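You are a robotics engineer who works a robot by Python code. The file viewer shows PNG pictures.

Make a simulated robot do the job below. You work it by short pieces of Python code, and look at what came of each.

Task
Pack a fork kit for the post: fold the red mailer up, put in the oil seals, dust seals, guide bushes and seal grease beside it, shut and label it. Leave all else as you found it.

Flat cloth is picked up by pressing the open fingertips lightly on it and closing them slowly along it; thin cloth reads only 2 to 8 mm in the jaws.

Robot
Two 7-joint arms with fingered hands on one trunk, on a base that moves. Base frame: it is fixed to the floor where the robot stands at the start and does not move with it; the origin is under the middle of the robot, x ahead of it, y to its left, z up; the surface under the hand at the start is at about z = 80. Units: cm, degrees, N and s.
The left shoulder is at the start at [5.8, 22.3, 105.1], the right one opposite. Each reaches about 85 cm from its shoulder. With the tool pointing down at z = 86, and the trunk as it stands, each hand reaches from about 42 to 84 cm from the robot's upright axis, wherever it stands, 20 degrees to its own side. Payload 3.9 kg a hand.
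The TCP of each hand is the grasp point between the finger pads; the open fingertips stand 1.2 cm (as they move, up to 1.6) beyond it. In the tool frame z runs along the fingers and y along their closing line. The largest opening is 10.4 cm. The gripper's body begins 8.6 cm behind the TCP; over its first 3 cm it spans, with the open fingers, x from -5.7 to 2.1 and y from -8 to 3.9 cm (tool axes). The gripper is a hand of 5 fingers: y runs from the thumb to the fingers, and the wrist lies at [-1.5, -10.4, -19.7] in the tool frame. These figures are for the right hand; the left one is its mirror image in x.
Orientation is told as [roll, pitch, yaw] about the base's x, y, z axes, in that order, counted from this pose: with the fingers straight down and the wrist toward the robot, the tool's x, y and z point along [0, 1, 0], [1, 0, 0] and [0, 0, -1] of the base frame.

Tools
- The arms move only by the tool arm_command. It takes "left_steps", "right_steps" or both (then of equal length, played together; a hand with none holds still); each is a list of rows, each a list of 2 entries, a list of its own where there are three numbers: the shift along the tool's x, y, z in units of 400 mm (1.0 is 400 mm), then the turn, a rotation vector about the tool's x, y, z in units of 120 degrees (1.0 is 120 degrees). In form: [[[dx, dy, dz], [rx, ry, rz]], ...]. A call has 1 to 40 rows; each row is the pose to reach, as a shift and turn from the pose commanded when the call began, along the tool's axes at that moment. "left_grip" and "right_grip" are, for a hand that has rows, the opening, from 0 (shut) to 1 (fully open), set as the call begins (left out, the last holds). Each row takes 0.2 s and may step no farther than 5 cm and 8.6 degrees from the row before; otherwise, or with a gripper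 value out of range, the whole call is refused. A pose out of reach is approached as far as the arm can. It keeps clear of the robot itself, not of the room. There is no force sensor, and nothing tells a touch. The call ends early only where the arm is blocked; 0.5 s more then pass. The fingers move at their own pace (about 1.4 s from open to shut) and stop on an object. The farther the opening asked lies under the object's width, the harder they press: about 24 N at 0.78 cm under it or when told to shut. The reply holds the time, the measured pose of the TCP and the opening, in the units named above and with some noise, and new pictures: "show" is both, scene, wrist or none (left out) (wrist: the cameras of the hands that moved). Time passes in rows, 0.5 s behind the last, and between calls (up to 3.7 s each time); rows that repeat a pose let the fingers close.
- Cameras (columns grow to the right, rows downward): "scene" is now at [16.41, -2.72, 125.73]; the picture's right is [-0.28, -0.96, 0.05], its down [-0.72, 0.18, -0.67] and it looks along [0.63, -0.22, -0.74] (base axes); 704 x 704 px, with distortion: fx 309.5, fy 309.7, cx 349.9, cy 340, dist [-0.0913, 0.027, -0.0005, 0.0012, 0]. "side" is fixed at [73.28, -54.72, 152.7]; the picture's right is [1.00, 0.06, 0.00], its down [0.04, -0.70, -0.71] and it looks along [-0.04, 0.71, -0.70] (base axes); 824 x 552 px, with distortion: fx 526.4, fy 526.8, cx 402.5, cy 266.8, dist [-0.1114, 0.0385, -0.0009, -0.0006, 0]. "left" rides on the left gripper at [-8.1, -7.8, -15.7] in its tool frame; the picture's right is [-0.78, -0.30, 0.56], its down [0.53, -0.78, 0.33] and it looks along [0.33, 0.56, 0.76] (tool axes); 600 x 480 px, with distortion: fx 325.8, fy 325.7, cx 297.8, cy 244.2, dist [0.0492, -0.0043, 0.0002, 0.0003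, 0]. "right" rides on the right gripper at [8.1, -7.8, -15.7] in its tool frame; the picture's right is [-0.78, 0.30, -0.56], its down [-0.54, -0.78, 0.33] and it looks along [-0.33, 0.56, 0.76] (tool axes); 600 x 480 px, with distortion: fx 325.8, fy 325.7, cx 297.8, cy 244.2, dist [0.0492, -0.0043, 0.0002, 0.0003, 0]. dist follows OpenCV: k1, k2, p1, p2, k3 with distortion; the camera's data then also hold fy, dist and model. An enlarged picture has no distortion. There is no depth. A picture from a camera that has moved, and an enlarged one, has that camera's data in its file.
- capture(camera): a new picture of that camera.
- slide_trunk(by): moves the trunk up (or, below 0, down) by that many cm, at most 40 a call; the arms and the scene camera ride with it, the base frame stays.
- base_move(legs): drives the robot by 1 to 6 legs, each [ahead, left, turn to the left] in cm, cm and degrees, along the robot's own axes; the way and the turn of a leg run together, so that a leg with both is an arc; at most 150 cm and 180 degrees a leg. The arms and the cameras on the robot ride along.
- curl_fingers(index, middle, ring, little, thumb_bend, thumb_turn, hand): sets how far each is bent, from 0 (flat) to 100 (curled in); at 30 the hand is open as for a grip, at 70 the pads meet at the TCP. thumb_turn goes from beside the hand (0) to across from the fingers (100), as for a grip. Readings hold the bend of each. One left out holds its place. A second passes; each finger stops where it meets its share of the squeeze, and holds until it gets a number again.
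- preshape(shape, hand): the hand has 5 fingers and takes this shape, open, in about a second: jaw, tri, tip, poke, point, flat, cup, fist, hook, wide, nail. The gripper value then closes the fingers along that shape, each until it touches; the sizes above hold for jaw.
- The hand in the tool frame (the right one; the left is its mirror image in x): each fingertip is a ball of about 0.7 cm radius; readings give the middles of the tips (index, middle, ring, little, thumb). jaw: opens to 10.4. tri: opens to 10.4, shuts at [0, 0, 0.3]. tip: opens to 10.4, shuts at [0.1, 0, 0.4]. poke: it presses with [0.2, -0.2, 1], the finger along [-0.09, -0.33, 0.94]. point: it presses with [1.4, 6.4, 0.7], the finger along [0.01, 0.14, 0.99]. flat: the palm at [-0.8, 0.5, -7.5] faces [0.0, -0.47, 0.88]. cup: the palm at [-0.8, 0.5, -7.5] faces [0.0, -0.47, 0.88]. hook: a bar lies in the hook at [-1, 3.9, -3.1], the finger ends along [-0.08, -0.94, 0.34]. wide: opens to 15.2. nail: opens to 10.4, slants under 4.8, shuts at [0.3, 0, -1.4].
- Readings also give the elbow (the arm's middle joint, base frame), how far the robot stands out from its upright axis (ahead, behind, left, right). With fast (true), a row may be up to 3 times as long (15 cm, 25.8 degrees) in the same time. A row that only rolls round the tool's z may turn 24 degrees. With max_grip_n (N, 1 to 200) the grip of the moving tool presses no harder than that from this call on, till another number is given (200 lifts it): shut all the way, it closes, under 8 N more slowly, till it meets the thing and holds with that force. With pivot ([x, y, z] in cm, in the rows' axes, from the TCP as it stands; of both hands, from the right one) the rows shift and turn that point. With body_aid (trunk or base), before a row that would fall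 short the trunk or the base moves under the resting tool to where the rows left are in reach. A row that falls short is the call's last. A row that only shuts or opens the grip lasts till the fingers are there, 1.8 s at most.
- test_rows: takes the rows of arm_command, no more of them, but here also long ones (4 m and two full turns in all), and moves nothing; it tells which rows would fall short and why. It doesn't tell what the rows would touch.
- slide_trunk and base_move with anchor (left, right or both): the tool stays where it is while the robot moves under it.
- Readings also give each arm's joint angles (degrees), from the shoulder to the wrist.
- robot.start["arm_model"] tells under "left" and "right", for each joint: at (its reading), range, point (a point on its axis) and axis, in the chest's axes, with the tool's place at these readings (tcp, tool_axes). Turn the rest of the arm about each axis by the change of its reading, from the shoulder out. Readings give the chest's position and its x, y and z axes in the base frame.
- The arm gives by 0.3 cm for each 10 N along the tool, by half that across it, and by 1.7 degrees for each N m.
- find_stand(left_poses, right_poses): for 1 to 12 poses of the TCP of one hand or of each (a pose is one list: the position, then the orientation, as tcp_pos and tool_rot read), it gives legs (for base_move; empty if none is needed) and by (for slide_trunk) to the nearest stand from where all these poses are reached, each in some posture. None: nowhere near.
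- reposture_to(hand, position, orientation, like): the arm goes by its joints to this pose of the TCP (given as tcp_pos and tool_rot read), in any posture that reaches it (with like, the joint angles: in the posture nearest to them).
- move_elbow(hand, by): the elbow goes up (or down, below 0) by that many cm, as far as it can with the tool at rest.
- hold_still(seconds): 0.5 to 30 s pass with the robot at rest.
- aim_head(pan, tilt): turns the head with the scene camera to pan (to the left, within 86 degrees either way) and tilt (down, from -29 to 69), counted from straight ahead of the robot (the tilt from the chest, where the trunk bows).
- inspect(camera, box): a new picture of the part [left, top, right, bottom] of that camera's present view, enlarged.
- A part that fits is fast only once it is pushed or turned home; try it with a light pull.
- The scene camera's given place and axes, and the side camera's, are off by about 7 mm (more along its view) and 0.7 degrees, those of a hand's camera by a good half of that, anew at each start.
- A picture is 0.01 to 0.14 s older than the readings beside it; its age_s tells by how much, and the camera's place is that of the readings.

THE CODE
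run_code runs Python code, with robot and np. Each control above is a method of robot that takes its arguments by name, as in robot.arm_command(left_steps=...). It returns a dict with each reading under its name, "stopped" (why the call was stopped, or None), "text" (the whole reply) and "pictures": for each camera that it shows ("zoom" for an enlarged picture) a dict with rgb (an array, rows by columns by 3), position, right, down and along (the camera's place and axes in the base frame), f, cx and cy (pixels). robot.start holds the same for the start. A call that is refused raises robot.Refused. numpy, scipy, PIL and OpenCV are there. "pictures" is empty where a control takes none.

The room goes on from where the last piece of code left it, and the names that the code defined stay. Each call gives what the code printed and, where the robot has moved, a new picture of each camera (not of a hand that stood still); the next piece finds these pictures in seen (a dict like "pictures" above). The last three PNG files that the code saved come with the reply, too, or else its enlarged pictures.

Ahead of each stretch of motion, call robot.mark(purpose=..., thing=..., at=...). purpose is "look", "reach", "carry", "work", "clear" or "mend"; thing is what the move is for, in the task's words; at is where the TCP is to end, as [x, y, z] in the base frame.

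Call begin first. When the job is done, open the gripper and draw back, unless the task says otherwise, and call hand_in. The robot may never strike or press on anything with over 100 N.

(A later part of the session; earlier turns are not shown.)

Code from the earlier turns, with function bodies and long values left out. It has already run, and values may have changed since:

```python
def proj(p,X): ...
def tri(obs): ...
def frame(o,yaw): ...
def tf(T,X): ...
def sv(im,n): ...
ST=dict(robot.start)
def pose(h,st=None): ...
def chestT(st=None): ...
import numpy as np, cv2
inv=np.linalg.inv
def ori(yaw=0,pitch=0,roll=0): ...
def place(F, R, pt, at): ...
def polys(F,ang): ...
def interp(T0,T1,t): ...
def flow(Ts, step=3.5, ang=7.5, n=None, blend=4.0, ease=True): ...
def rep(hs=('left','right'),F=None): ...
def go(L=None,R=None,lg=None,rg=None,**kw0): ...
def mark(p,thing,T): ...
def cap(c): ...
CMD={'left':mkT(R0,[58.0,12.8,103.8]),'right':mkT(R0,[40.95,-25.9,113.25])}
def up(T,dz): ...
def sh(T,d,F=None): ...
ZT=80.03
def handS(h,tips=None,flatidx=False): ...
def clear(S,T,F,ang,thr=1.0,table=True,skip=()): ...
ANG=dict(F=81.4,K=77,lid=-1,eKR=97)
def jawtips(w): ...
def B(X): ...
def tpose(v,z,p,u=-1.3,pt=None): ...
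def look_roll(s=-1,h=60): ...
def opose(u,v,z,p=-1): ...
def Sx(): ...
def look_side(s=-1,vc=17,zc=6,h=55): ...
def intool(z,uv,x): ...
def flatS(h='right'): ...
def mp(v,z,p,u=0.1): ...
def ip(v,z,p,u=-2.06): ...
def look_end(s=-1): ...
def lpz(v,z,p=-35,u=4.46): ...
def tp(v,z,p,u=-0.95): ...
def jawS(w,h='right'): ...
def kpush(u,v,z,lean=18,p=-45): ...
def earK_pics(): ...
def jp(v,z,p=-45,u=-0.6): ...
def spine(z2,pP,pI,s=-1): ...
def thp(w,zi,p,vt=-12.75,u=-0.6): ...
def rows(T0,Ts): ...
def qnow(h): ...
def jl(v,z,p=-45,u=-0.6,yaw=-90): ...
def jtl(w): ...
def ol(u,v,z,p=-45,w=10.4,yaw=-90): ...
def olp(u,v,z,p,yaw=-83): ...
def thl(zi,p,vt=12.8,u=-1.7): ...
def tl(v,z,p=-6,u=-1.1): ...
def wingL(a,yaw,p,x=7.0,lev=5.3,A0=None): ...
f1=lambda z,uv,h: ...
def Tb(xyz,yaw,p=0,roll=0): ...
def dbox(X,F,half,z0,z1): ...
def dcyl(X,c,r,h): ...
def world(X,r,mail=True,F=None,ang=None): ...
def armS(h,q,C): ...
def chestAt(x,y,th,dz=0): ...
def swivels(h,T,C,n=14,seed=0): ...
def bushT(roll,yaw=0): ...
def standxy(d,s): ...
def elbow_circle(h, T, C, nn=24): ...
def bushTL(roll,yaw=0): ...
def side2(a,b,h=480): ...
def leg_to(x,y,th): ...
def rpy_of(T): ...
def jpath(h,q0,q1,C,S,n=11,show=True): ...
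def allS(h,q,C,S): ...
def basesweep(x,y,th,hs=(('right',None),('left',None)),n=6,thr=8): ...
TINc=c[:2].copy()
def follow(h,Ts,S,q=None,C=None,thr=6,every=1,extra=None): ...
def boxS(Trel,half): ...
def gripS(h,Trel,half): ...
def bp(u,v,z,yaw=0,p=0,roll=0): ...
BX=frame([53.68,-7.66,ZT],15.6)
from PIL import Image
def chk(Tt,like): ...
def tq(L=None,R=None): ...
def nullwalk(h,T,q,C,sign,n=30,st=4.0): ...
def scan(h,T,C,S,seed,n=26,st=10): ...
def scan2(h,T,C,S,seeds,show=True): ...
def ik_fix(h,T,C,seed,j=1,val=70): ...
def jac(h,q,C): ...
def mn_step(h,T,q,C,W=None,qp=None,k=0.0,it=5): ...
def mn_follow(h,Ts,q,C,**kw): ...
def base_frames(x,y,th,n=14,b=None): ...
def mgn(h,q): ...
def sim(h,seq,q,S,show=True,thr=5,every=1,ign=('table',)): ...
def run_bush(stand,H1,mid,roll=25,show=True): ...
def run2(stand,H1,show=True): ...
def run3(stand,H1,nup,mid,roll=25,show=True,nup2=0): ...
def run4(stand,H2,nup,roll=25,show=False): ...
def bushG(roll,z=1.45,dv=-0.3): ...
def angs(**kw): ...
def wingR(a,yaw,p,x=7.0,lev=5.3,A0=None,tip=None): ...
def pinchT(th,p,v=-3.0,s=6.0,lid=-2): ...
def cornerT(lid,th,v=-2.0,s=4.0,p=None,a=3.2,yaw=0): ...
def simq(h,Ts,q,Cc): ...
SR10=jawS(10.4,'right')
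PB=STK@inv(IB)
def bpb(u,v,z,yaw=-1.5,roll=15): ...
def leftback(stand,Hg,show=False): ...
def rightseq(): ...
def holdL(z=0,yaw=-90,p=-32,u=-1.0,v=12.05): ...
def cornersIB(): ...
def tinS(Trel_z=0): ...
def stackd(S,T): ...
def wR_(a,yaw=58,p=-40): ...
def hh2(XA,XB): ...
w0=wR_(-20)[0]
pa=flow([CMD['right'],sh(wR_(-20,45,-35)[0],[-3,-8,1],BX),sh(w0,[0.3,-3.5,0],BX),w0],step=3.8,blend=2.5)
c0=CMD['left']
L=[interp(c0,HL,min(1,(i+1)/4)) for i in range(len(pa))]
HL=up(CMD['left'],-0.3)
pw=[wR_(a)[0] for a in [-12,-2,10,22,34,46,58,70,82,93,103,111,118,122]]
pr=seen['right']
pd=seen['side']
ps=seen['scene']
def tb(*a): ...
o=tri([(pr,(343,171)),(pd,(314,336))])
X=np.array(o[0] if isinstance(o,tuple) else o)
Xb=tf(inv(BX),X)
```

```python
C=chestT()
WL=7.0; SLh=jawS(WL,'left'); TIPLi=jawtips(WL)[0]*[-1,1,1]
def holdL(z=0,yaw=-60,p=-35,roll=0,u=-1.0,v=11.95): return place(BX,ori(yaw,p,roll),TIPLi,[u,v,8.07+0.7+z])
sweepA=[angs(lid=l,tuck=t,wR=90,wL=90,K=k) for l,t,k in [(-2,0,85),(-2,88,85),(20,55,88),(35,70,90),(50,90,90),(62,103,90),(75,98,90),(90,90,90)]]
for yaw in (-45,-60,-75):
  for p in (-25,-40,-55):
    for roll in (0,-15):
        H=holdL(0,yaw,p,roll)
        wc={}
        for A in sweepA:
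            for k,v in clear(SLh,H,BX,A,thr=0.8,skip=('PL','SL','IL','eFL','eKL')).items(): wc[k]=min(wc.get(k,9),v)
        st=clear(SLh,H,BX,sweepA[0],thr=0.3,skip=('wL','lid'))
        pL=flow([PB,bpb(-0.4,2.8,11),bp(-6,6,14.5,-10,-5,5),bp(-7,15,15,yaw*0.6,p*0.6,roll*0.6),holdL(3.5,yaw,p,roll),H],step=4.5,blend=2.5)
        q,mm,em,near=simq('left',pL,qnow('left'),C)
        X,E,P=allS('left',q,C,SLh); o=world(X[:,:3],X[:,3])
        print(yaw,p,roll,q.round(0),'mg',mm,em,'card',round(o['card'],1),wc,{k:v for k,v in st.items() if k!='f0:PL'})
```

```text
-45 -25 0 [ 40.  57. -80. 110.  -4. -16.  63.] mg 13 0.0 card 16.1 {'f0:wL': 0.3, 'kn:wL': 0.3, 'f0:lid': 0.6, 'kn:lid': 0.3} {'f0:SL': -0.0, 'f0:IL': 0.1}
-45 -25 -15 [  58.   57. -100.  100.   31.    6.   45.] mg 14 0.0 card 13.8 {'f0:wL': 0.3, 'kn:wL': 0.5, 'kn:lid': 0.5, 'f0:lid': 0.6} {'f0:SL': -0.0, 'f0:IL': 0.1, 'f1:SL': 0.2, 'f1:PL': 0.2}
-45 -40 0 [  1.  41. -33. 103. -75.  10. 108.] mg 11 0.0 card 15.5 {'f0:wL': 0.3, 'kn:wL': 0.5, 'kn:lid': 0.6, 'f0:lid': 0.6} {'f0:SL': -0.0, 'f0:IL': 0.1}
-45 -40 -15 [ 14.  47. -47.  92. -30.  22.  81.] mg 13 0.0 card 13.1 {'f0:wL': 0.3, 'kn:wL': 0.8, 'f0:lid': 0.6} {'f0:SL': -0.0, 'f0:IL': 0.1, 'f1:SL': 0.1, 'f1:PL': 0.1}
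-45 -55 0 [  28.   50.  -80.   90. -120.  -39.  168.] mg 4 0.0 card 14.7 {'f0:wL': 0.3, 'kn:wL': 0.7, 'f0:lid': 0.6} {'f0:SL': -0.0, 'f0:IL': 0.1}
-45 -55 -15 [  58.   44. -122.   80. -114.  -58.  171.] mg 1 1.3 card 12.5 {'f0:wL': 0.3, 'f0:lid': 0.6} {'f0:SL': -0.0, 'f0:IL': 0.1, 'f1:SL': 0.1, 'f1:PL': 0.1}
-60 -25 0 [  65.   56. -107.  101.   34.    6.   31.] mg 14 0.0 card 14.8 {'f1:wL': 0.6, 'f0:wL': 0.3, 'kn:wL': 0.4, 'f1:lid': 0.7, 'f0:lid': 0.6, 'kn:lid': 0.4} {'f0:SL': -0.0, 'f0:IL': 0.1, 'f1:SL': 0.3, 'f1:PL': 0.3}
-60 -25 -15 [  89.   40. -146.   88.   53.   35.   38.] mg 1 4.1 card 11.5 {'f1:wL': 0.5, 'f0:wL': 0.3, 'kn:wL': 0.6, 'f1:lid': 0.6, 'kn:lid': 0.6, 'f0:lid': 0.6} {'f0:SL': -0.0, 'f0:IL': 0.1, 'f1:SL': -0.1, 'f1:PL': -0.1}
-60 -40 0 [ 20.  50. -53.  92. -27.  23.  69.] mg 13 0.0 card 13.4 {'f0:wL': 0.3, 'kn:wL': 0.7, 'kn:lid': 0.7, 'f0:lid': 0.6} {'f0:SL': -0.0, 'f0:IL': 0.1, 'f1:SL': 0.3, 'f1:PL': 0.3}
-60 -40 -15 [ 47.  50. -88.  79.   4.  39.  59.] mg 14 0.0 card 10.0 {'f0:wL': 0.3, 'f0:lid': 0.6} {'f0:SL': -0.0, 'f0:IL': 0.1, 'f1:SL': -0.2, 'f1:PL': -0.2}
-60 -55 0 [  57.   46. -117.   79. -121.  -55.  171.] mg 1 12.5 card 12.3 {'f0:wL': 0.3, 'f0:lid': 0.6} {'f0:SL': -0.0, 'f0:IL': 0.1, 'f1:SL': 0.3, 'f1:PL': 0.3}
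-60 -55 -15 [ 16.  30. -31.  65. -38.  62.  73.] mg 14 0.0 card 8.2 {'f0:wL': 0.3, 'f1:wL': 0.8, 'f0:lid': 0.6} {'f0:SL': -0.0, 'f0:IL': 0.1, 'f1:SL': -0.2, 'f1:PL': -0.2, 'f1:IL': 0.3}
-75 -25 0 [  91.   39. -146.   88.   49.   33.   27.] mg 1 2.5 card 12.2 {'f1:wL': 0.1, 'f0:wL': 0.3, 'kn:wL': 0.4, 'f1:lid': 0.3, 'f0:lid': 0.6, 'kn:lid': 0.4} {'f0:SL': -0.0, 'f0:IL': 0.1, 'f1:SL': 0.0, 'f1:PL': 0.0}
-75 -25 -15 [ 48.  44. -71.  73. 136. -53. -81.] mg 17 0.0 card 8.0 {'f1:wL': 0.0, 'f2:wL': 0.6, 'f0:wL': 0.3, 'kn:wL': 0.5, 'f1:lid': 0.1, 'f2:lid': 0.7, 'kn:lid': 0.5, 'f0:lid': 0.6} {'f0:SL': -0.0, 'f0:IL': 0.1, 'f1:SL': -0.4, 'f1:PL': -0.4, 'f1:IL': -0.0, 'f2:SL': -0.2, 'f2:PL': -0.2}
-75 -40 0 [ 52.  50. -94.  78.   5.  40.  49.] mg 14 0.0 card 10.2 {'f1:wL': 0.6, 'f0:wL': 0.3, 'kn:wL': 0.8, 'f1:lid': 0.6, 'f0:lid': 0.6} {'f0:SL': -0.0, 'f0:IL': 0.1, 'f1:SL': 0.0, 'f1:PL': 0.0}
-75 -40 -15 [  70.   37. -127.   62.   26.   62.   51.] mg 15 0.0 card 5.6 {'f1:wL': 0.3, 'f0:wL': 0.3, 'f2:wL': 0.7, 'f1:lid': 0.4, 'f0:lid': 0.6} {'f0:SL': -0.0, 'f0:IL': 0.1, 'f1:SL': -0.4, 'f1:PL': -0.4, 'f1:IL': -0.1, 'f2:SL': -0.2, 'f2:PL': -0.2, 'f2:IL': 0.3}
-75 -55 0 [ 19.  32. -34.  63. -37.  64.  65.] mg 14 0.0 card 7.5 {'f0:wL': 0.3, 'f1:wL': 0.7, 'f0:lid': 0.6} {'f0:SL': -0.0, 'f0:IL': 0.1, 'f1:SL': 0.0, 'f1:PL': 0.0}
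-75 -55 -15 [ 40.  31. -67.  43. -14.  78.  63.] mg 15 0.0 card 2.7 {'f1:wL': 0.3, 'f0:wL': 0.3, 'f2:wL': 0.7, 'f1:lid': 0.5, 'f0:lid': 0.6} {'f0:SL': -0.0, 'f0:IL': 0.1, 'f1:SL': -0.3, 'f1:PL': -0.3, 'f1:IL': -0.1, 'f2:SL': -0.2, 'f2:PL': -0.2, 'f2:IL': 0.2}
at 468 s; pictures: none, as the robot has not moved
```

```python
pw=[wR_(a)[0] for a in [126,129,129,120,105,90]]+[sh(wR_(78)[0],[0,-1,0],BX)]
mark('work','right lid flap of the mailer',pw[2])
r=go([HL]*len(pw),pw); rep()
pr=seen['right']
pr=r['pictures'].get('right') or cap('right'); pd=cap('side'); ps=cap('scene')
sv(np.array(Image.fromarray(pd['rgb'][300:440,280:400]).resize((720,840),Image.BICUBIC)),'a')
sv(np.array(Image.fromarray(ps['rgb'][275:385,270:410]).resize((980,770),Image.BICUBIC)),'b')
for a in (82,86,90,94):
    P=tf(inv(BX),polys(BX,angs(wR=a))['wR']); print(a,P[6].round(2),proj(pr,tf(BX,P[6])).round(0),proj(pd,tf(BX,P[6])).round(0),proj(ps,tf(BX,P[6])).round(1),proj(ps,tf(BX,P[5])).round(1))
```

```text
left tcp [52.73 -4.98 84.48] box [-0.19  2.84  4.45] rpy [14.9 -0.5 -1.9] dev [0.01 0.16 0.76] 0.5 deg open 4.81 jaw
   q [52.5, 9.9, -86.3, 86.9, 13.5, -90.2, 74.4] tips(box) [[2.82, 2.41, 3.92], [2.97, 3.93, 4.35], [3.01, 5.34, 5.2], [2.64, 6.45, 6.7], [-3.68, 3.04, 4.09]]
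right tcp [ 60.4  -24.61  92.74] box [  1.91 -18.13  12.71] rpy [  0.2 -40.   57.9] dev [-0.09  0.12  0.48] 0.2 deg open 9.76 jaw
   q [13.6, 32.9, -8.8, 83.5, 106.4, -58.2, -77.7] tips(box) [[3.74, -14.03, 15.83], [5.44, -14.61, 16.29], [6.64, -15.62, 16.64], [7.18, -17.74, 17.78], [-0.46, -21.93, 8.72]]
82 [  3.05 -11.79  20.46] [[331. 161.]] [[307. 364.]] [[392.7 339.9]] [[391.  358.2]]
86 [  3.   -11.31  20.47] [[327. 157.]] [[306. 361.]] [[390.5 340.3]] [[388.9 358.6]]
90 [  2.98 -10.83  20.47] [[323. 154.]] [[306. 358.]] [[388.2 340.6]] [[386.7 358.9]]
94 [  3.   -10.35  20.47] [[319. 151.]] [[305. 355.]] [[385.9 340.8]] [[384.6 359.1]]
at 471 s; pictures: scene, right, side, a.png, b.png
```

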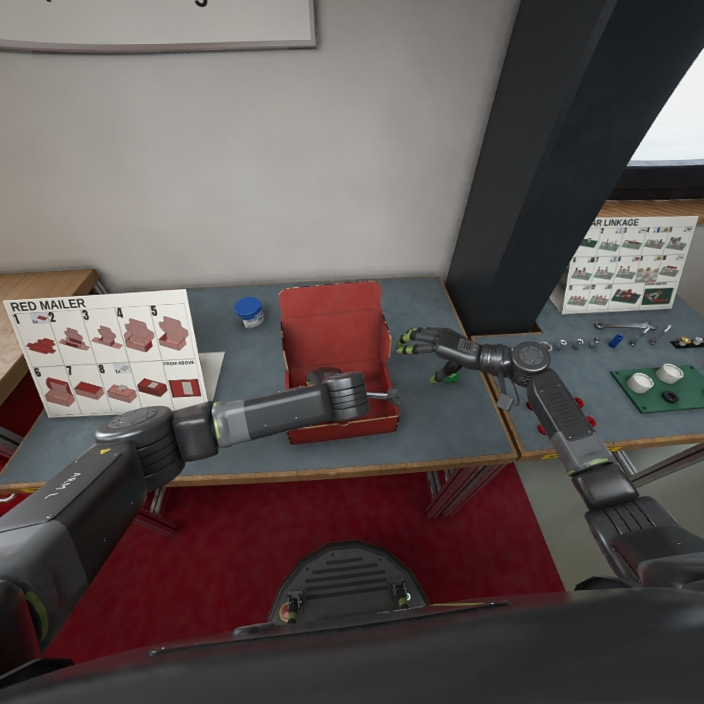

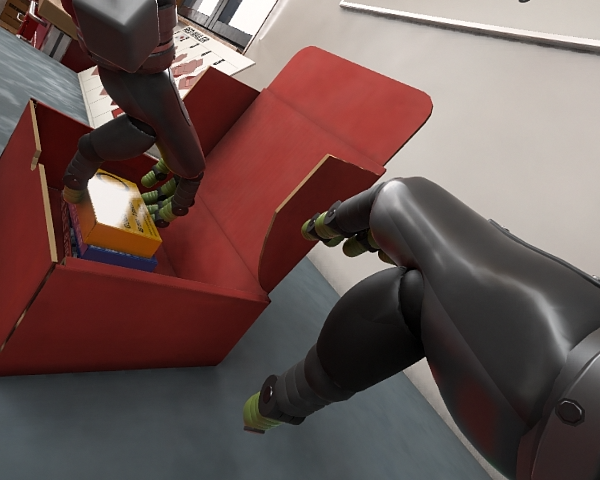

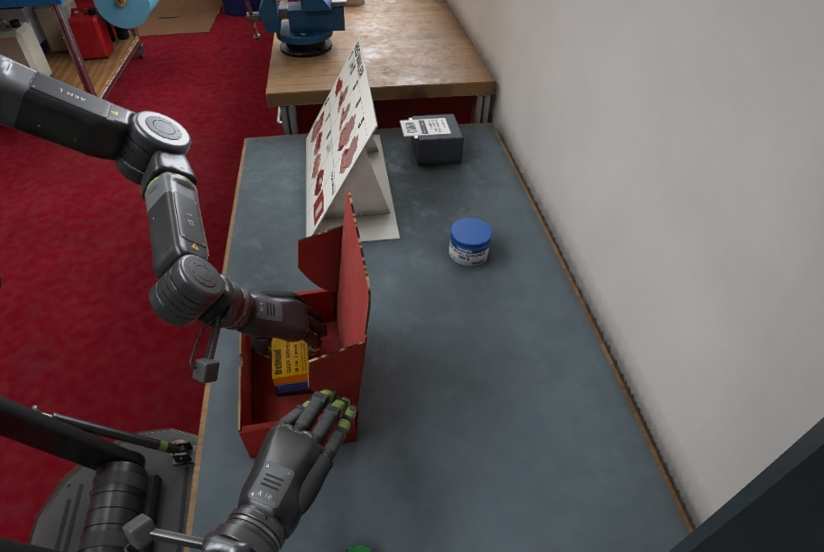

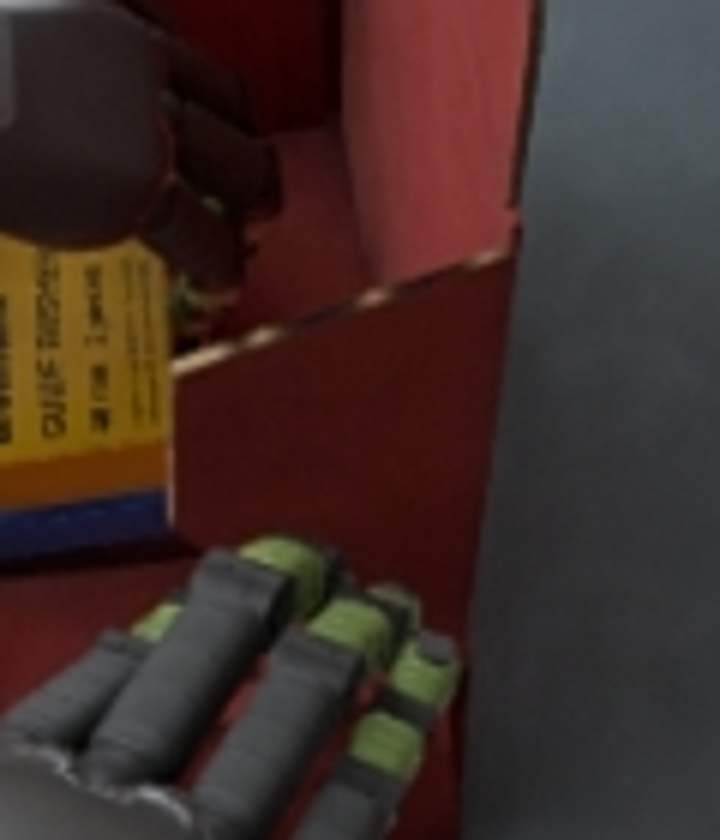

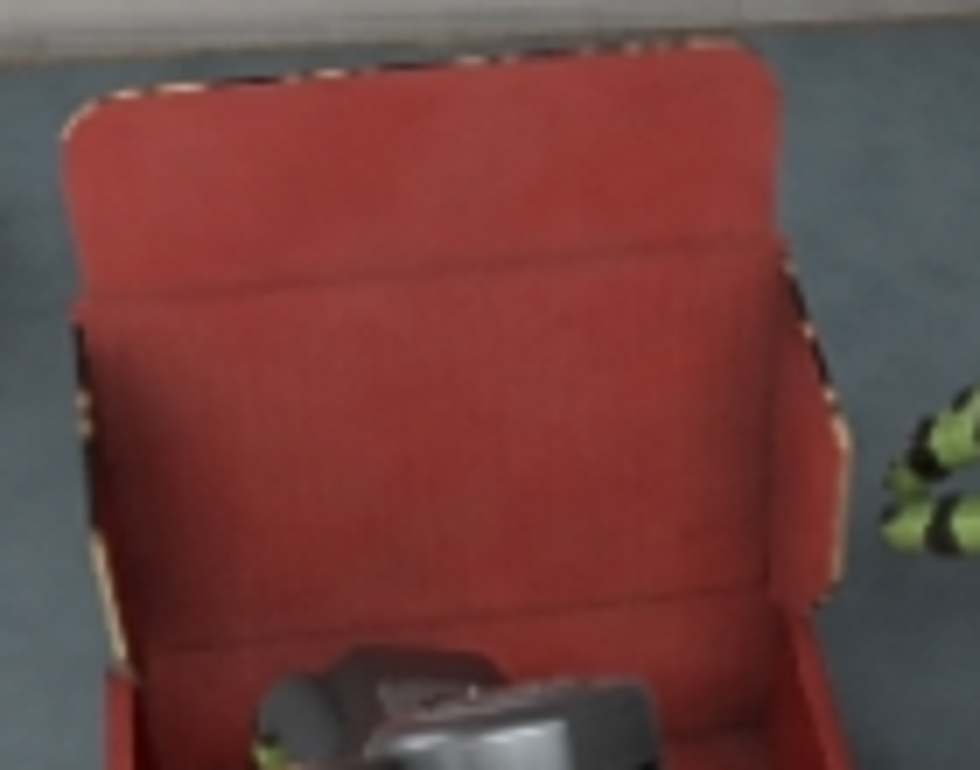

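```python
pw=[wR_(a)[0] for a in [95,115,128,135,135,135,122,105,90]]+[sh(wR_(80)[0],[0,-1,0],BX)]
mark('work','right lid flap of the mailer',pw[3])
r=go([HL]*len(pw),pw); rep(('right',))
pr=cap('right'); pd=cap('side'); ps=cap('scene')
sv(np.array(Image.fromarray(pd['rgb'][300:440,280:400]).resize((720,840),Image.BICUBIC)),'a')
sv(np.array(Image.fromarray(ps['rgb'][275:385,270:410]).resize((980,770),Image.BICUBIC)),'b')
for a in (82,86,90,94):
    P=tf(inv(BX),polys(BX,angs(wR=a))['wR']); print(a,P[6].round(2),proj(pr,tf(BX,P[6])).round(0),proj(pd,tf(BX,P[6])).round(0),proj(ps,tf(BX,P[6])).round(1),proj(ps,tf(BX,P[5])).round(1))
```

```text
right tcp [ 60.2  -24.57  92.6 ] box [  1.73 -18.04  12.57] rpy [  0.3 -40.2  57.9] dev [-0.21  0.02  0.33] 0.3 deg open 9.86 jaw
   q [13.1, 33.0, -9.1, 84.2, 106.6, -57.7, -77.6] tips(box) [[3.66, -13.78, 16.09], [5.21, -14.53, 15.97], [6.45, -15.54, 16.51], [6.99, -17.66, 17.65], [-0.65, -21.79, 8.59]]
82 [  3.05 -11.79  20.46] [[333. 162.]] [[307. 364.]] [[392.6 340. ]] [[390.9 358.2]]
86 [  3.   -11.31  20.47] [[328. 159.]] [[306. 361.]] [[390.4 340.4]] [[388.8 358.6]]
90 [  2.98 -10.83  20.47] [[324. 156.]] [[306. 358.]] [[388.2 340.7]] [[386.7 358.9]]
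94 [  3.   -10.35  20.47] [[320. 153.]] [[305. 355.]] [[385.9 340.9]] [[384.5 359.1]]
at 474 s; pictures: scene, side, a.png, b.png
```

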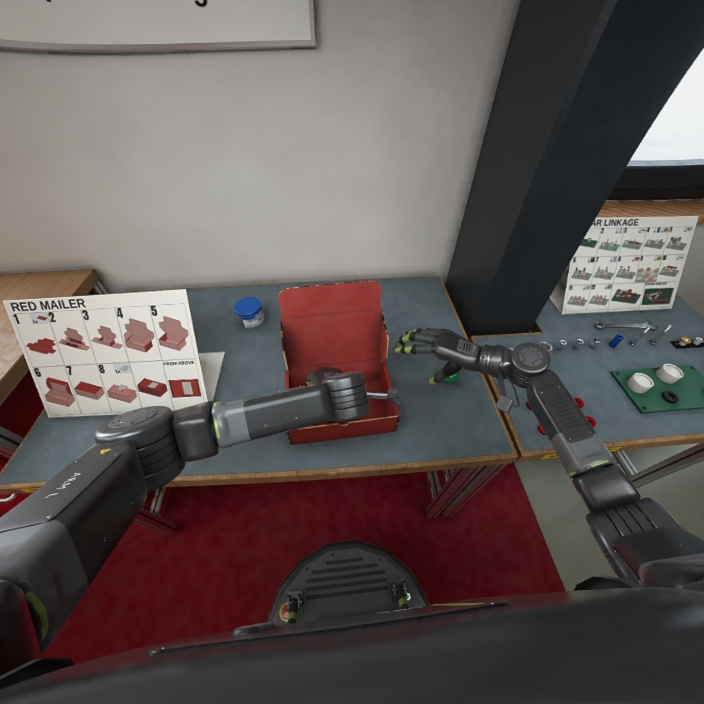

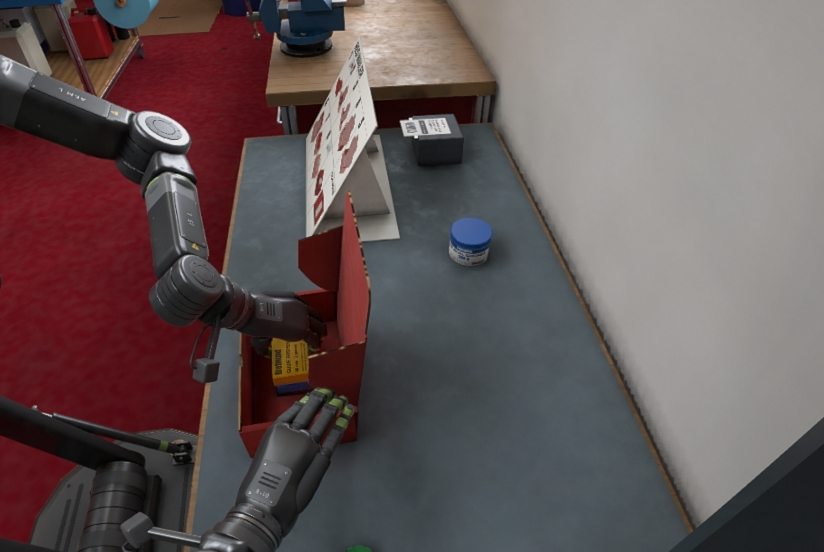

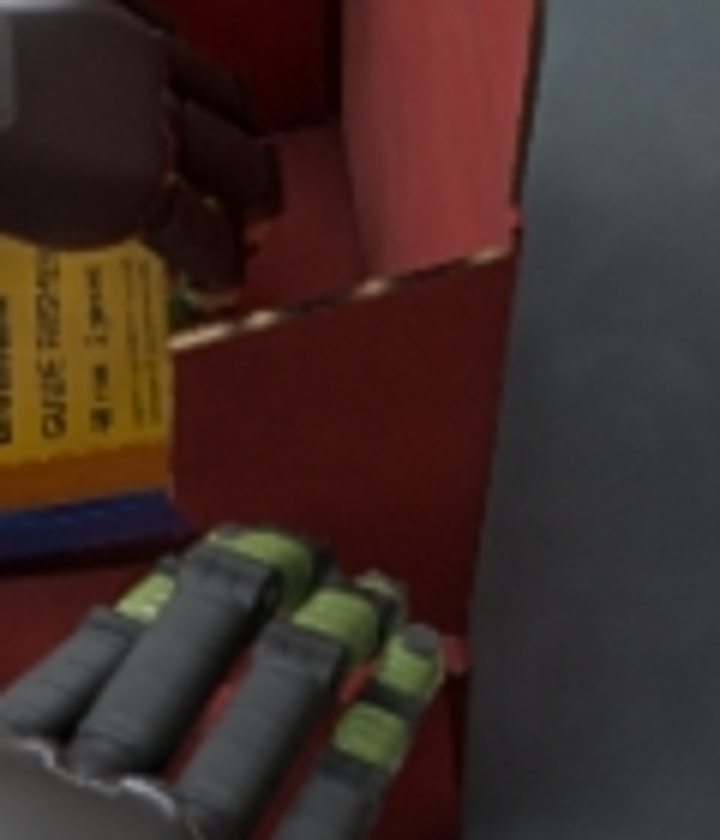

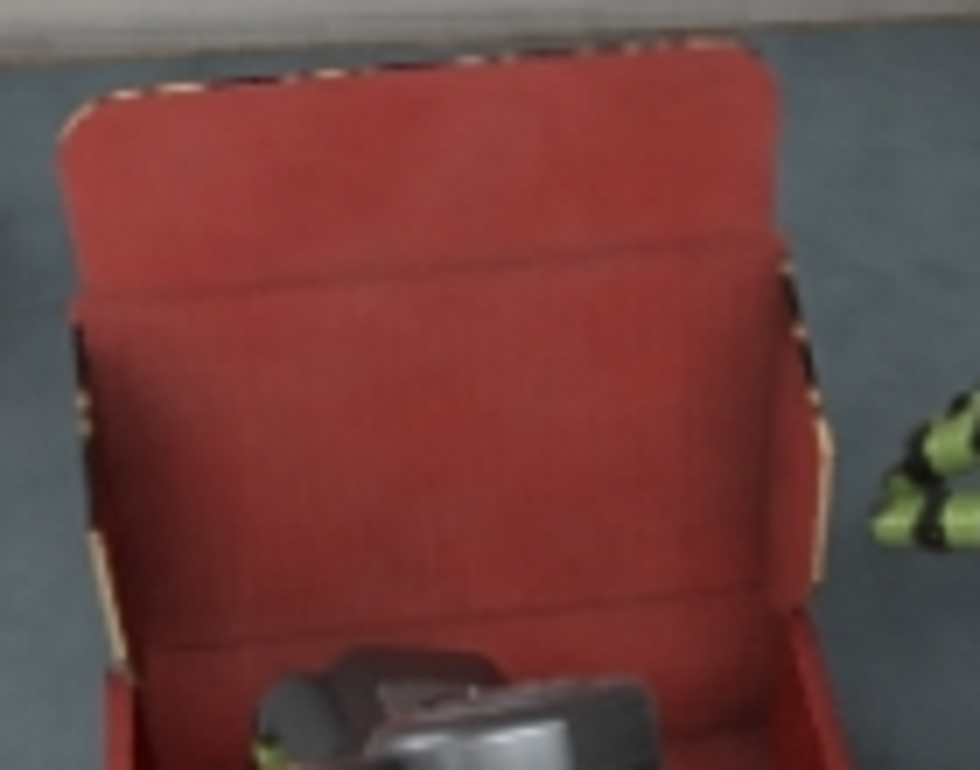

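```python
ANG['wR']=90.5
C=chestT()
def holdL(z=0,yaw=-64,p=-32,roll=0,u=-1.5,v=11.95): return place(BX,ori(yaw,p,roll),TIPLi,[u,v,8.07+0.7+z])
rel=up(CMD['left'],0.85)
pL=[rel,rel]+flow([rel,bpb(-0.4,2.8,11),bp(-5.5,6,14.5,-10,-5,6),bp(-6.5,14,14.5,-40,-20,0),holdL(2.5)],step=3.8,blend=2.5)
q,m,w=sim('left',[(T,C) for T in pL],qnow('left'),SLh,True,thr=4)
TING=place(frame([TINc[0],TINc[1],ZT],25),ori(0,0),np.array([-0.2,0,0]),[0,0,0.95])
pR=flow([CMD['right'],sh(up(TING,10),[0,0,0]),up(TING,4)],step=3.8,blend=3)
print(len(pL),len(pR))
q,m,w=sim('right',[(T,C) for T in pR],qnow('right'),SR10,True,thr=4)
print(tq(pL,None),tq(None,pR))
```

```text
[53. -5. 85.] [ 53.   9. -86.  86.  14. -91.  74.] 0.0 elb [ 29.  15. 108.] {'mailer': 1.8}
[53. -5. 85.] [ 53.   9. -86.  86.  14. -91.  74.] 0.0 elb [ 29.  15. 108.] {'mailer': 1.8}
[53. -5. 87.] [ 54.  10. -85.  89.  16. -94.  73.] 0.0 elb [ 29.  15. 108.] {'mailer': 2.1}
[52. -5. 90.] [ 57.  11. -83.  95.  18. -98.  72.] 0.0 elb [ 30.  16. 109.] {'mailer': 2.5}
[50. -4. 93.] [ 56.  18. -82. 108.  18. -98.  73.] 0.0 elb [ 28.  20. 110.] {'mailer': 2.0}
[47. -3. 94.] [ 55.  26. -82. 119.  16. -94.  73.] 0.0 elb [ 25.  24. 110.] {'mailer': 2.2}
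[46. -2. 95.] [ 54.  34. -82. 124.  14. -85.  71.] 0.0 elb [ 23.  27. 111.] {'mailer': 2.3}
[45. -0. 95.] [ 53.  41. -83. 127.  13. -74.  68.] 0.0 elb [ 20.  30. 112.] {'mailer': 2.1}
[45.  1. 95.] [ 52.  49. -83. 129.  11. -61.  65.] 0.0 elb [ 16.  33. 113.] {'mailer': 2.4}
[44.  3. 95.] [ 51.  56. -84. 129.  10. -47.  62.] 0.0 elb [ 13.  35. 115.] {'mailer': 3.2}
[44.  4. 94.] [ 51.  61. -85. 126.  10. -33.  59.] 0.0 elb [ 11.  36. 116.] {'mailer': 3.6}
[45.  5. 93.] [ 52.  62. -87. 120.  10. -19.  55.] 0.0 elb [ 11.  36. 117.] {'mailer': 3.0}
[46.  6. 92.] [ 54.  61. -91. 112.  11.  -5.  51.] 0.0 elb [ 11.  36. 117.] {'mailer': 2.5}
[47.  6. 90.] [ 57.  60. -95. 103.  11.   9.  49.] 0.0 elb [ 12.  36. 117.] {'mailer': 2.5}
[47.  7. 90.] [ 57.  58. -97.  99.  10.  15.  49.] 0.0 elb [ 13.  35. 117.] {'mailer': 2.5}
15 11
[ 61. -25.  92.] [ 13.  35. -10.  85. 104. -55. -73.] 0.0 elb [ 27. -54. 101.] {'mailer': 3.3}
[ 62. -26.  92.] [ 13.  38. -12.  88.  98. -50. -62.] 0.0 elb [ 27. -55. 102.] {}
[ 62. -28.  92.] [ 13.  41. -14.  91.  91. -46. -51.] 0.0 elb [ 27. -56. 103.] {}
[ 63. -29.  92.] [ 15.  43. -17.  93.  82. -44. -38.] 0.0 elb [ 27. -57. 104.] {}
[ 64. -30.  92.] [ 17.  45. -19.  94.  72. -44. -25.] 0.0 elb [ 28. -58. 105.] {}
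[ 65. -31.  91.] [ 19.  45. -21.  95.  63. -48. -14.] 0.0 elb [ 29. -58. 105.] {}
[ 65. -32.  91.] [ 21.  45. -22.  95.  56. -52.  -5.] 0.0 elb [ 30. -57. 106.] {}
[ 66. -33.  91.] [ 24.  44. -23.  94.  49. -58.   2.] 0.0 elb [ 31. -57. 106.] {}
[ 67. -35.  90.] [ 27.  42. -25.  91.  44. -63.   7.] 0.0 elb [ 32. -56. 106.] {}
[ 67. -35.  87.] [ 25.  40. -26.  87.  42. -59.   7.] 0.0 elb [ 31. -55. 105.] {}
[ 67. -35.  85.] [ 25.  40. -26.  85.  41. -56.   6.] 0.0 elb [ 31. -54. 104.] {}
every row is in reach every row is in reach
at 474 s; pictures: scene, side
```

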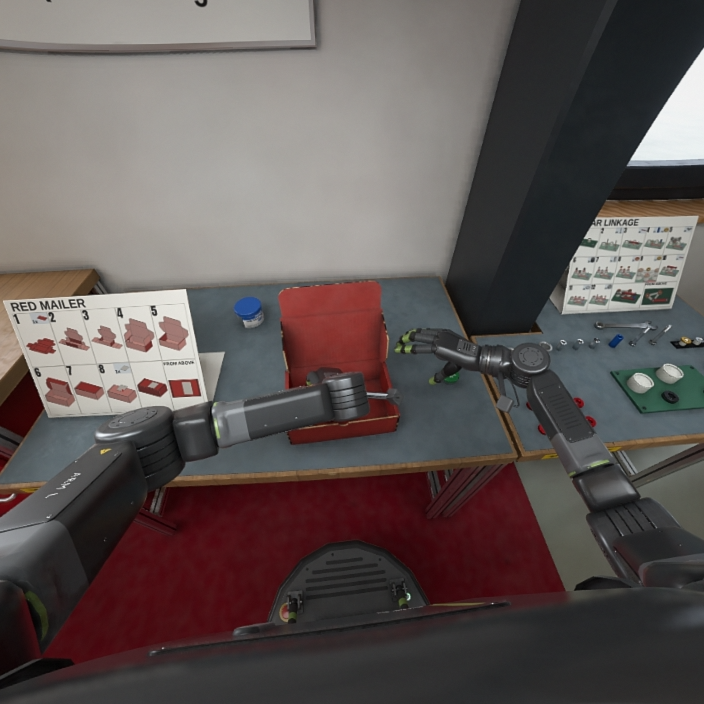

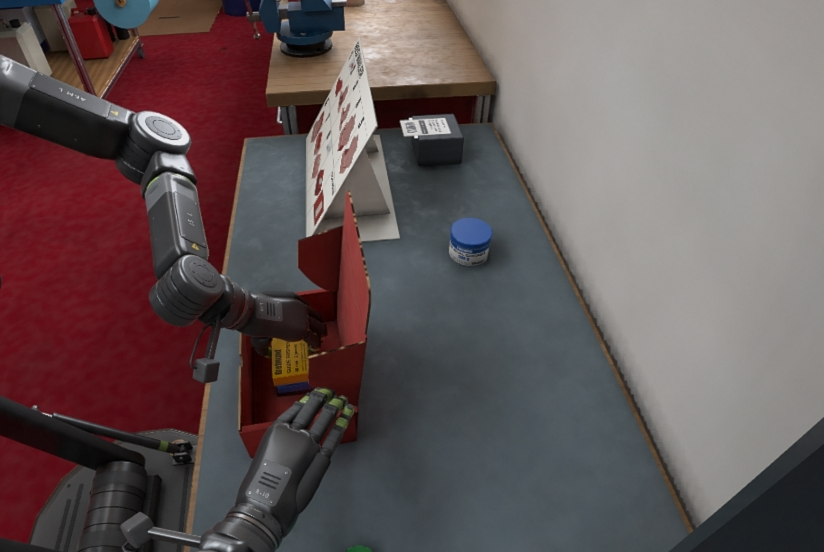

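```python
mark('clear','guide bushes',pL[4])
r=go(pL[:5],None,lg=0.66)
L2=pL[5:]+[pL[-1]]
mark('reach','seal grease',TING)
r=go(L2,pR,rg=0.67); rep()
```

```text
left tcp [46.42  6.91 89.45] box [-3.07 15.99  9.42] rpy [ -0.4 -32.  -63.9] dev [-0.42  0.3  -0.1 ] 0.4 deg open 6.92 jaw
   q [55.1, 58.9, -94.9, 99.3, 8.0, 15.2, 50.1] tips(box) [[-1.87, 12.38, 11.22], [-0.43, 13.09, 11.24], [1.01, 14.01, 11.65], [1.88, 15.4, 12.62], [-4.63, 19.14, 6.87]]
right tcp [ 66.84 -34.81  85.18] box [  5.37 -29.69   5.15] rpy [0.1 0.2 9.3] dev [-0.21 -0.05  0.2 ] 0.2 deg open 6.96 jaw
   q [23.6, 39.4, -25.2, 85.8, 40.9, -56.7, 5.8] tips(box) [[9.46, -28.41, 4.69], [9.67, -30.15, 4.7], [9.95, -31.65, 5.13], [10.51, -33.23, 6.44], [1.17, -30.39, 4.83]]
at 478 s; pictures: scene, right, left, side
```

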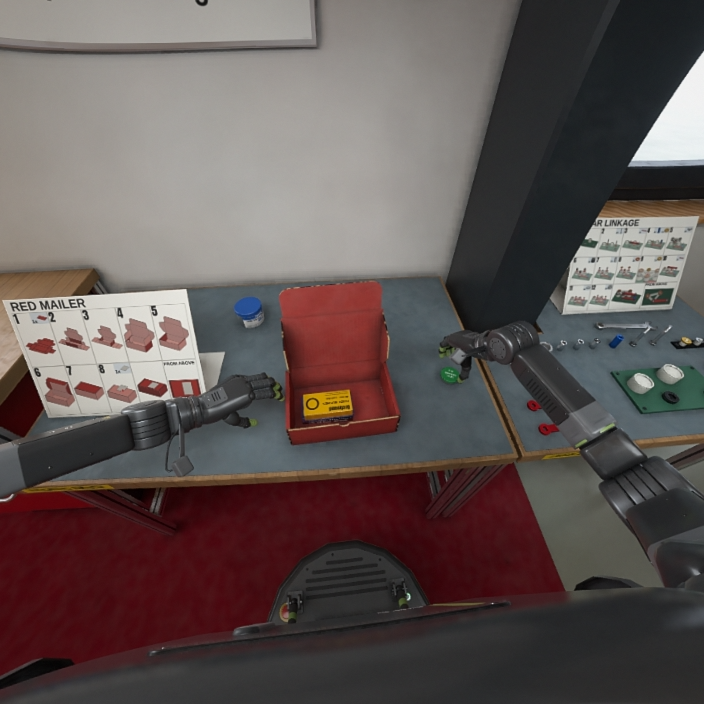

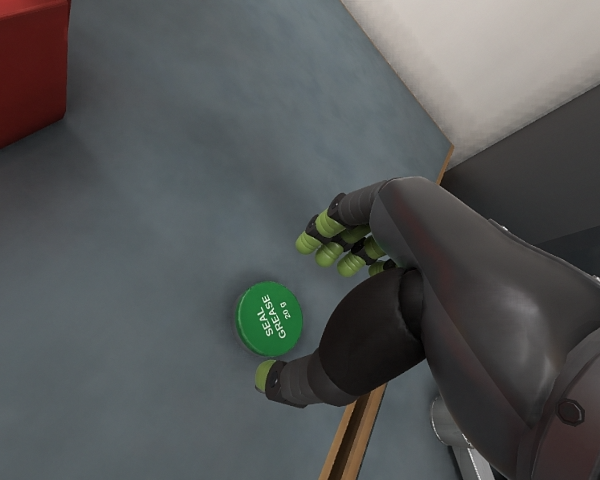

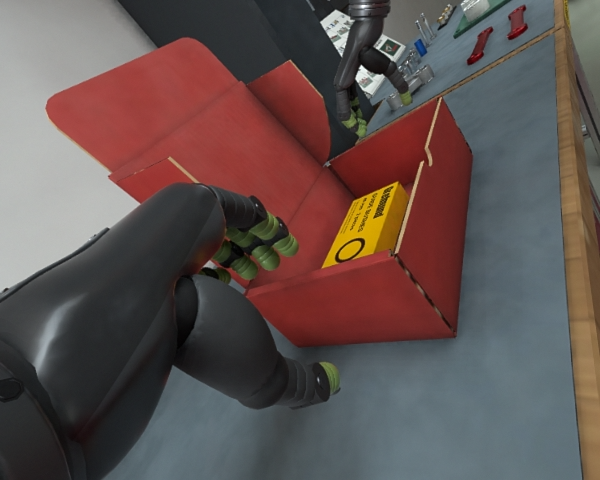

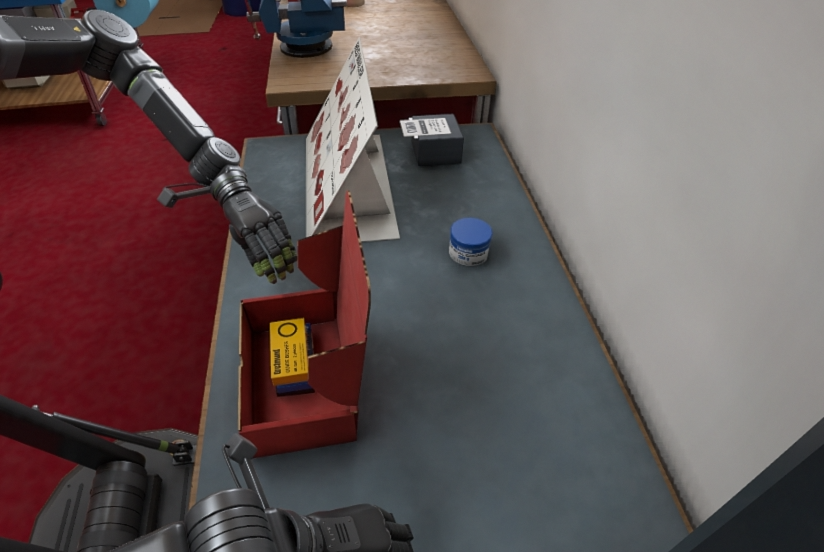

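```python
pr=seen['right']; pl=seen['left']; ps=seen['scene']; pd=seen['side']
im=pr['rgb'].astype(int); m=(im[...,1]>im[...,0]+35)&(im[...,1]>im[...,2]+15); m[:270]=0; m[370:]=0; m[:,:220]=0; m[:,312:]=0
ys,xs=np.nonzero(m); print(xs.min(),xs.max(),ys.min(),ys.max())
print('tin',f1(pr,(270.5,318),ZT+1.55).round(2),TINc)
import cv2
def ovl(p,A,names,F=None,sc=2,box=None):
    im=np.array(Image.fromarray(p['rgb']).resize((p['rgb'].shape[1]*sc,p['rgb'].shape[0]*sc),Image.BICUBIC))
    PLS=polys(BX if F is None else F,A)
    for n in names:
        P=PLS[n]; pts=np.vstack([np.linspace(P[i],P[(i+1)%len(P)],8) for i in range(len(P))])
        uv=(proj(p,pts)+0.5)*sc-0.5
        cv2.polylines(im,[np.round(uv*8).astype(np.int32)],True,(0,255,255),1,cv2.LINE_AA,3)
    if box: im=im[box[1]*sc:box[3]*sc,box[0]*sc:box[2]*sc]
    return im
sv(ovl(pl,ANG,['F','SL','PL','PR','lid','tuck','wR','wL'],sc=2),'a')
for uv in [(270,321),(305,317),(309,375),(272,380)]: print('bush top',tf(inv(BX),f1(pd,uv,ZT+5.15)).round(2))
```

```text
236 302 281 355
tin [ 66.89 -35.23  81.58] [ 67.11 -34.88]
bush top [-3.58  8.77  5.15]
bush top [2.26 8.44 5.15]
bush top [ 1.87 -3.29  5.15]
bush top [-3.75 -3.06  5.15]
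at 478 s; pictures: a.png
```

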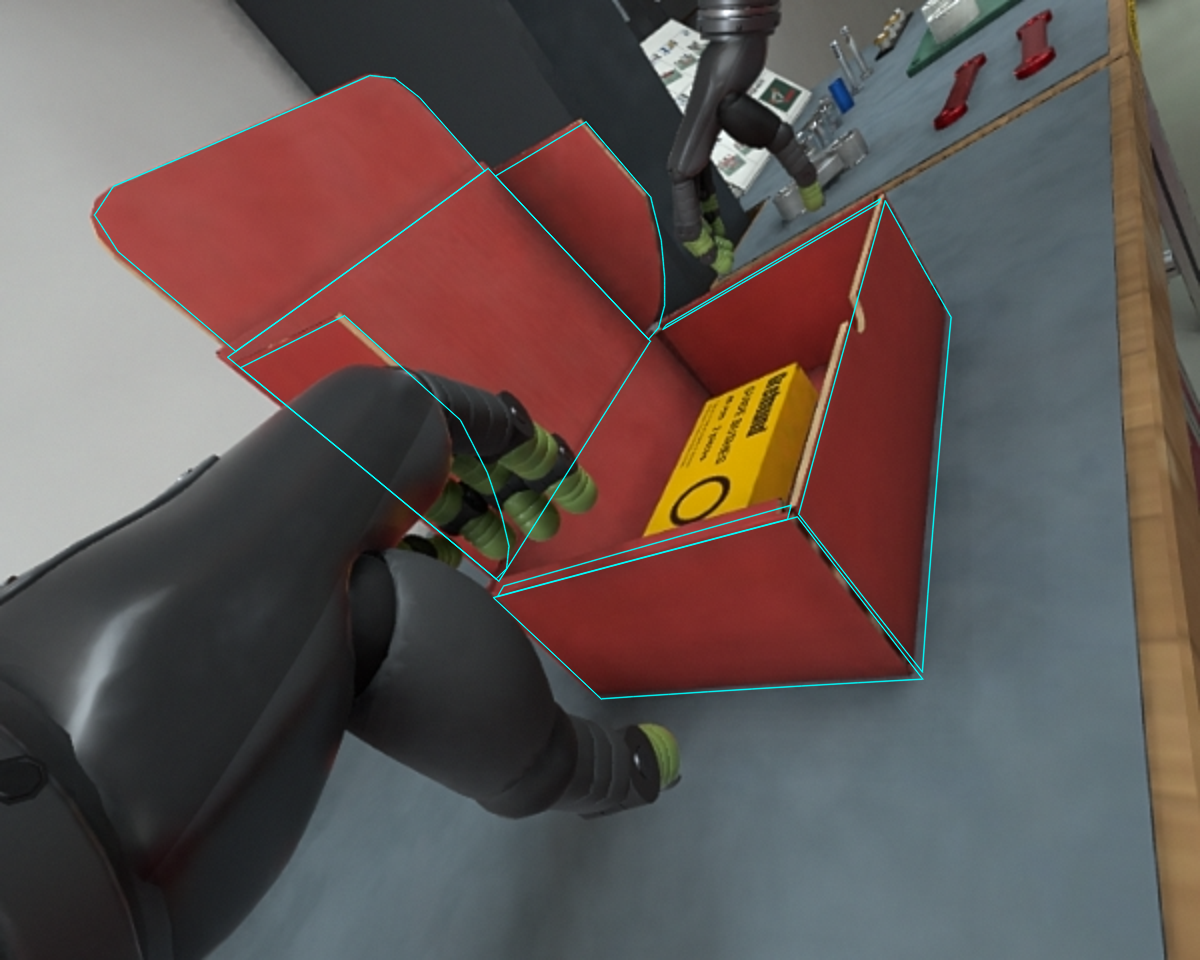

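```python
TING=place(frame([67.15,-35.1,ZT],25),ori(0,0),np.array([-0.2,0,0]),[0,0,1.05])
mark('reach','seal grease',TING)
r=go(None,flow([CMD['right'],TING],step=2.2)); rep(('right',),F=frame([66.92,-35.2,ZT],25))
if pose('right')[2,3]<ZT+1.45:
    r=go(None,[TING]*4,rg=0.39); rep(('right',),F=frame([66.92,-35.2,ZT],25))
```

```text
right tcp [ 66.88 -34.96  81.53] box [0.07 0.23 1.5 ] rpy [ 0.1  0.2 -0.1] dev [-0.19  0.04  0.45] 0.2 deg open 6.96 jaw
   q [22.5, 37.2, -26.2, 80.3, 40.3, -51.4, 3.2] tips(box) [[4.3, 0.83, 1.04], [4.23, -0.92, 1.05], [4.26, -2.44, 1.48], [4.55, -4.1, 2.79], [-4.2, 0.23, 1.18]]
at 479 s; pictures: scene, right, side
```

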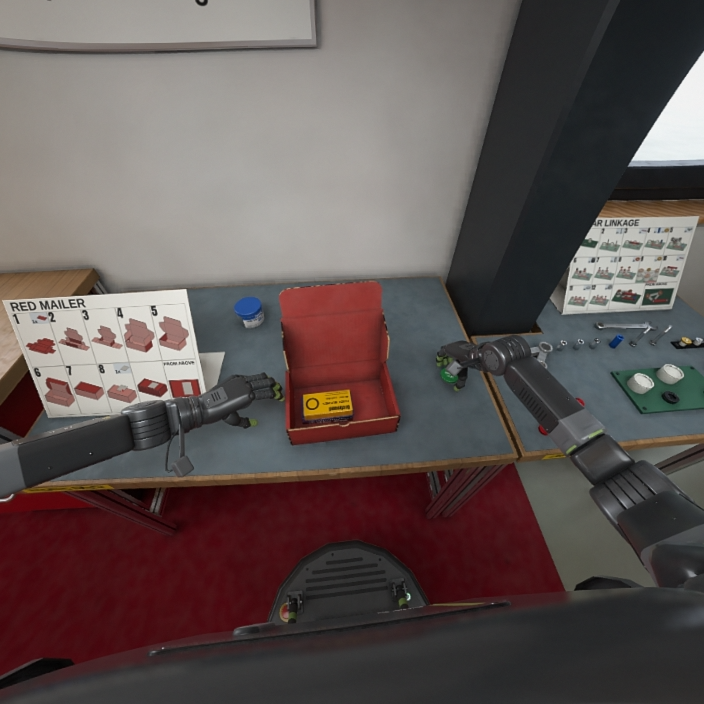

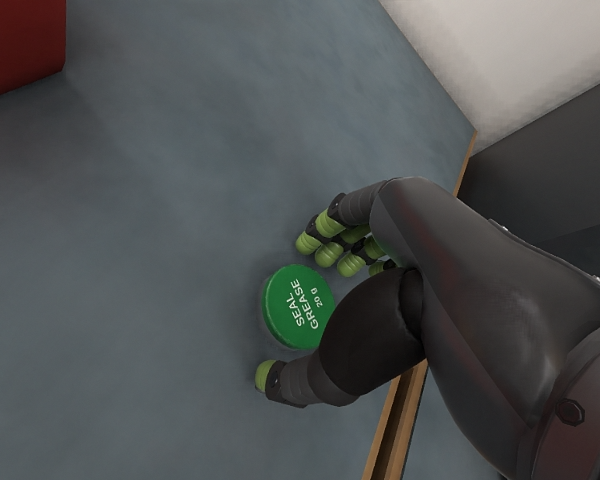

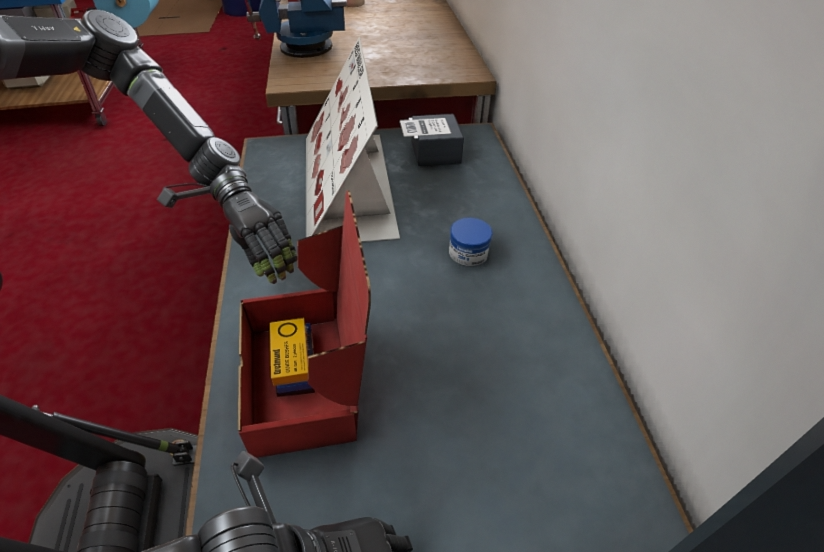

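```python
g=up(TING,-0.18)
r=go(None,[g]*4,rg=0.39); rep(('right',),F=frame([66.92,-35.2,ZT],25))
ZG=pose('right')[2,3]-ZT
SRt=handS('right'); t=np.array(ST['right_fingertips'],float)
SRt['kn']=np.array([[t[1,0],t[1,1]+1.6,-3.6,1.1],[t[0,0],t[0,1]+0.9,-3.8,1.1]])
ti=tinS(); ti[:,2]=ZG-0.5; ti[:,0]-=0.2; SRt['item']=ti
PT_=bp(-0.5,1.8,5.15+ZG-0.3)
pT=flow([g,up(g,7),bp(-5.5,-17,12,3),bp(-5.8,-6,12),bp(-1.2,1.2,11),PT_],step=3.8,blend=3)
q,m,w=sim('right',[(T,chestT()) for T in pT],qnow('right'),SRt,True,thr=4)
print(tq(None,pT))
XL,_,_=allS('left',qnow('left'),chestT(),SLh); XR,_,_=allS('right',q,chestT(),SRt); print('hands',hh2(XL,XR))
```

```text
right tcp [ 66.84 -34.8   81.29] box [0.1  0.4  1.26] rpy [ 0.1  0.2 -0.1] dev [-0.15  0.2   0.39] 0.2 deg open 4.02 jaw
   q [22.6, 37.0, -26.2, 79.8, 40.2, -51.1, 3.1] tips(box) [[2.97, 0.99, 0.86], [3.22, -0.84, 0.86], [2.52, -2.47, 1.27], [2.7, -3.89, 2.48], [-2.48, 0.52, 0.97]]
[ 67. -35.  83.] [ 23.  38. -26.  82.  41. -54.   4.] 0.0 elb [ 31. -54. 104.] {}
[ 67. -35.  87.] [ 24.  40. -25.  88.  41. -59.   7.] 0.0 elb [ 31. -55. 105.] {}
[ 64. -33.  89.] [ 22.  41. -24.  96.  38. -64.  13.] 0.0 elb [ 30. -55. 105.] {}
[ 62. -31.  90.] [ 19.  41. -24. 104.  33. -68.  20.] 0.0 elb [ 29. -55. 104.] {}
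[ 59. -29.  90.] [ 17.  40. -25. 111.  29. -72.  26.] 0.0 elb [ 28. -55. 103.] {}
[ 56. -27.  91.] [ 16.  38. -26. 118.  24. -78.  32.] 0.0 elb [ 28. -55. 102.] {}
[ 53. -25.  92.] [ 15.  35. -29. 122.  19. -83.  36.] 0.0 elb [ 27. -53. 101.] {'mailer': 3.6}
[ 52. -22.  92.] [ 17.  30. -33. 123.  14. -88.  39.] 0.0 elb [ 28. -50. 100.] {'mailer': 2.8}
[ 51. -18.  92.] [ 19.  24. -38. 122.   8. -91.  41.] 0.0 elb [ 28. -47.  99.] {'mailer': 1.7}
[ 50. -15.  92.] [ 21.  19. -42. 119.   4. -94.  43.] 0.0 elb [ 29. -44.  98.] {'mailer': 2.6}
[ 51. -11.  92.] [ 24.  14. -44. 113.   1. -93.  44.] 0.0 elb [ 30. -40.  98.] {'mailer': 3.2}
[52. -8. 91.] [ 27.   9. -46. 106.  -0. -91.  45.] 0.0 elb [ 31. -38.  99.] {'mailer': 3.7}
[53. -6. 88.] [ 26.   7. -48.  99.  -2. -86.  46.] 0.0 elb [ 30. -37.  98.] {'mailer': 3.0}
[53. -6. 86.] [ 25.   7. -48.  97.  -3. -83.  47.] 0.0 elb [ 30. -37.  98.] {'mailer': 2.6}
every row is in reach
hands 5.255674729290626
at 481 s; pictures: scene, right, side
```

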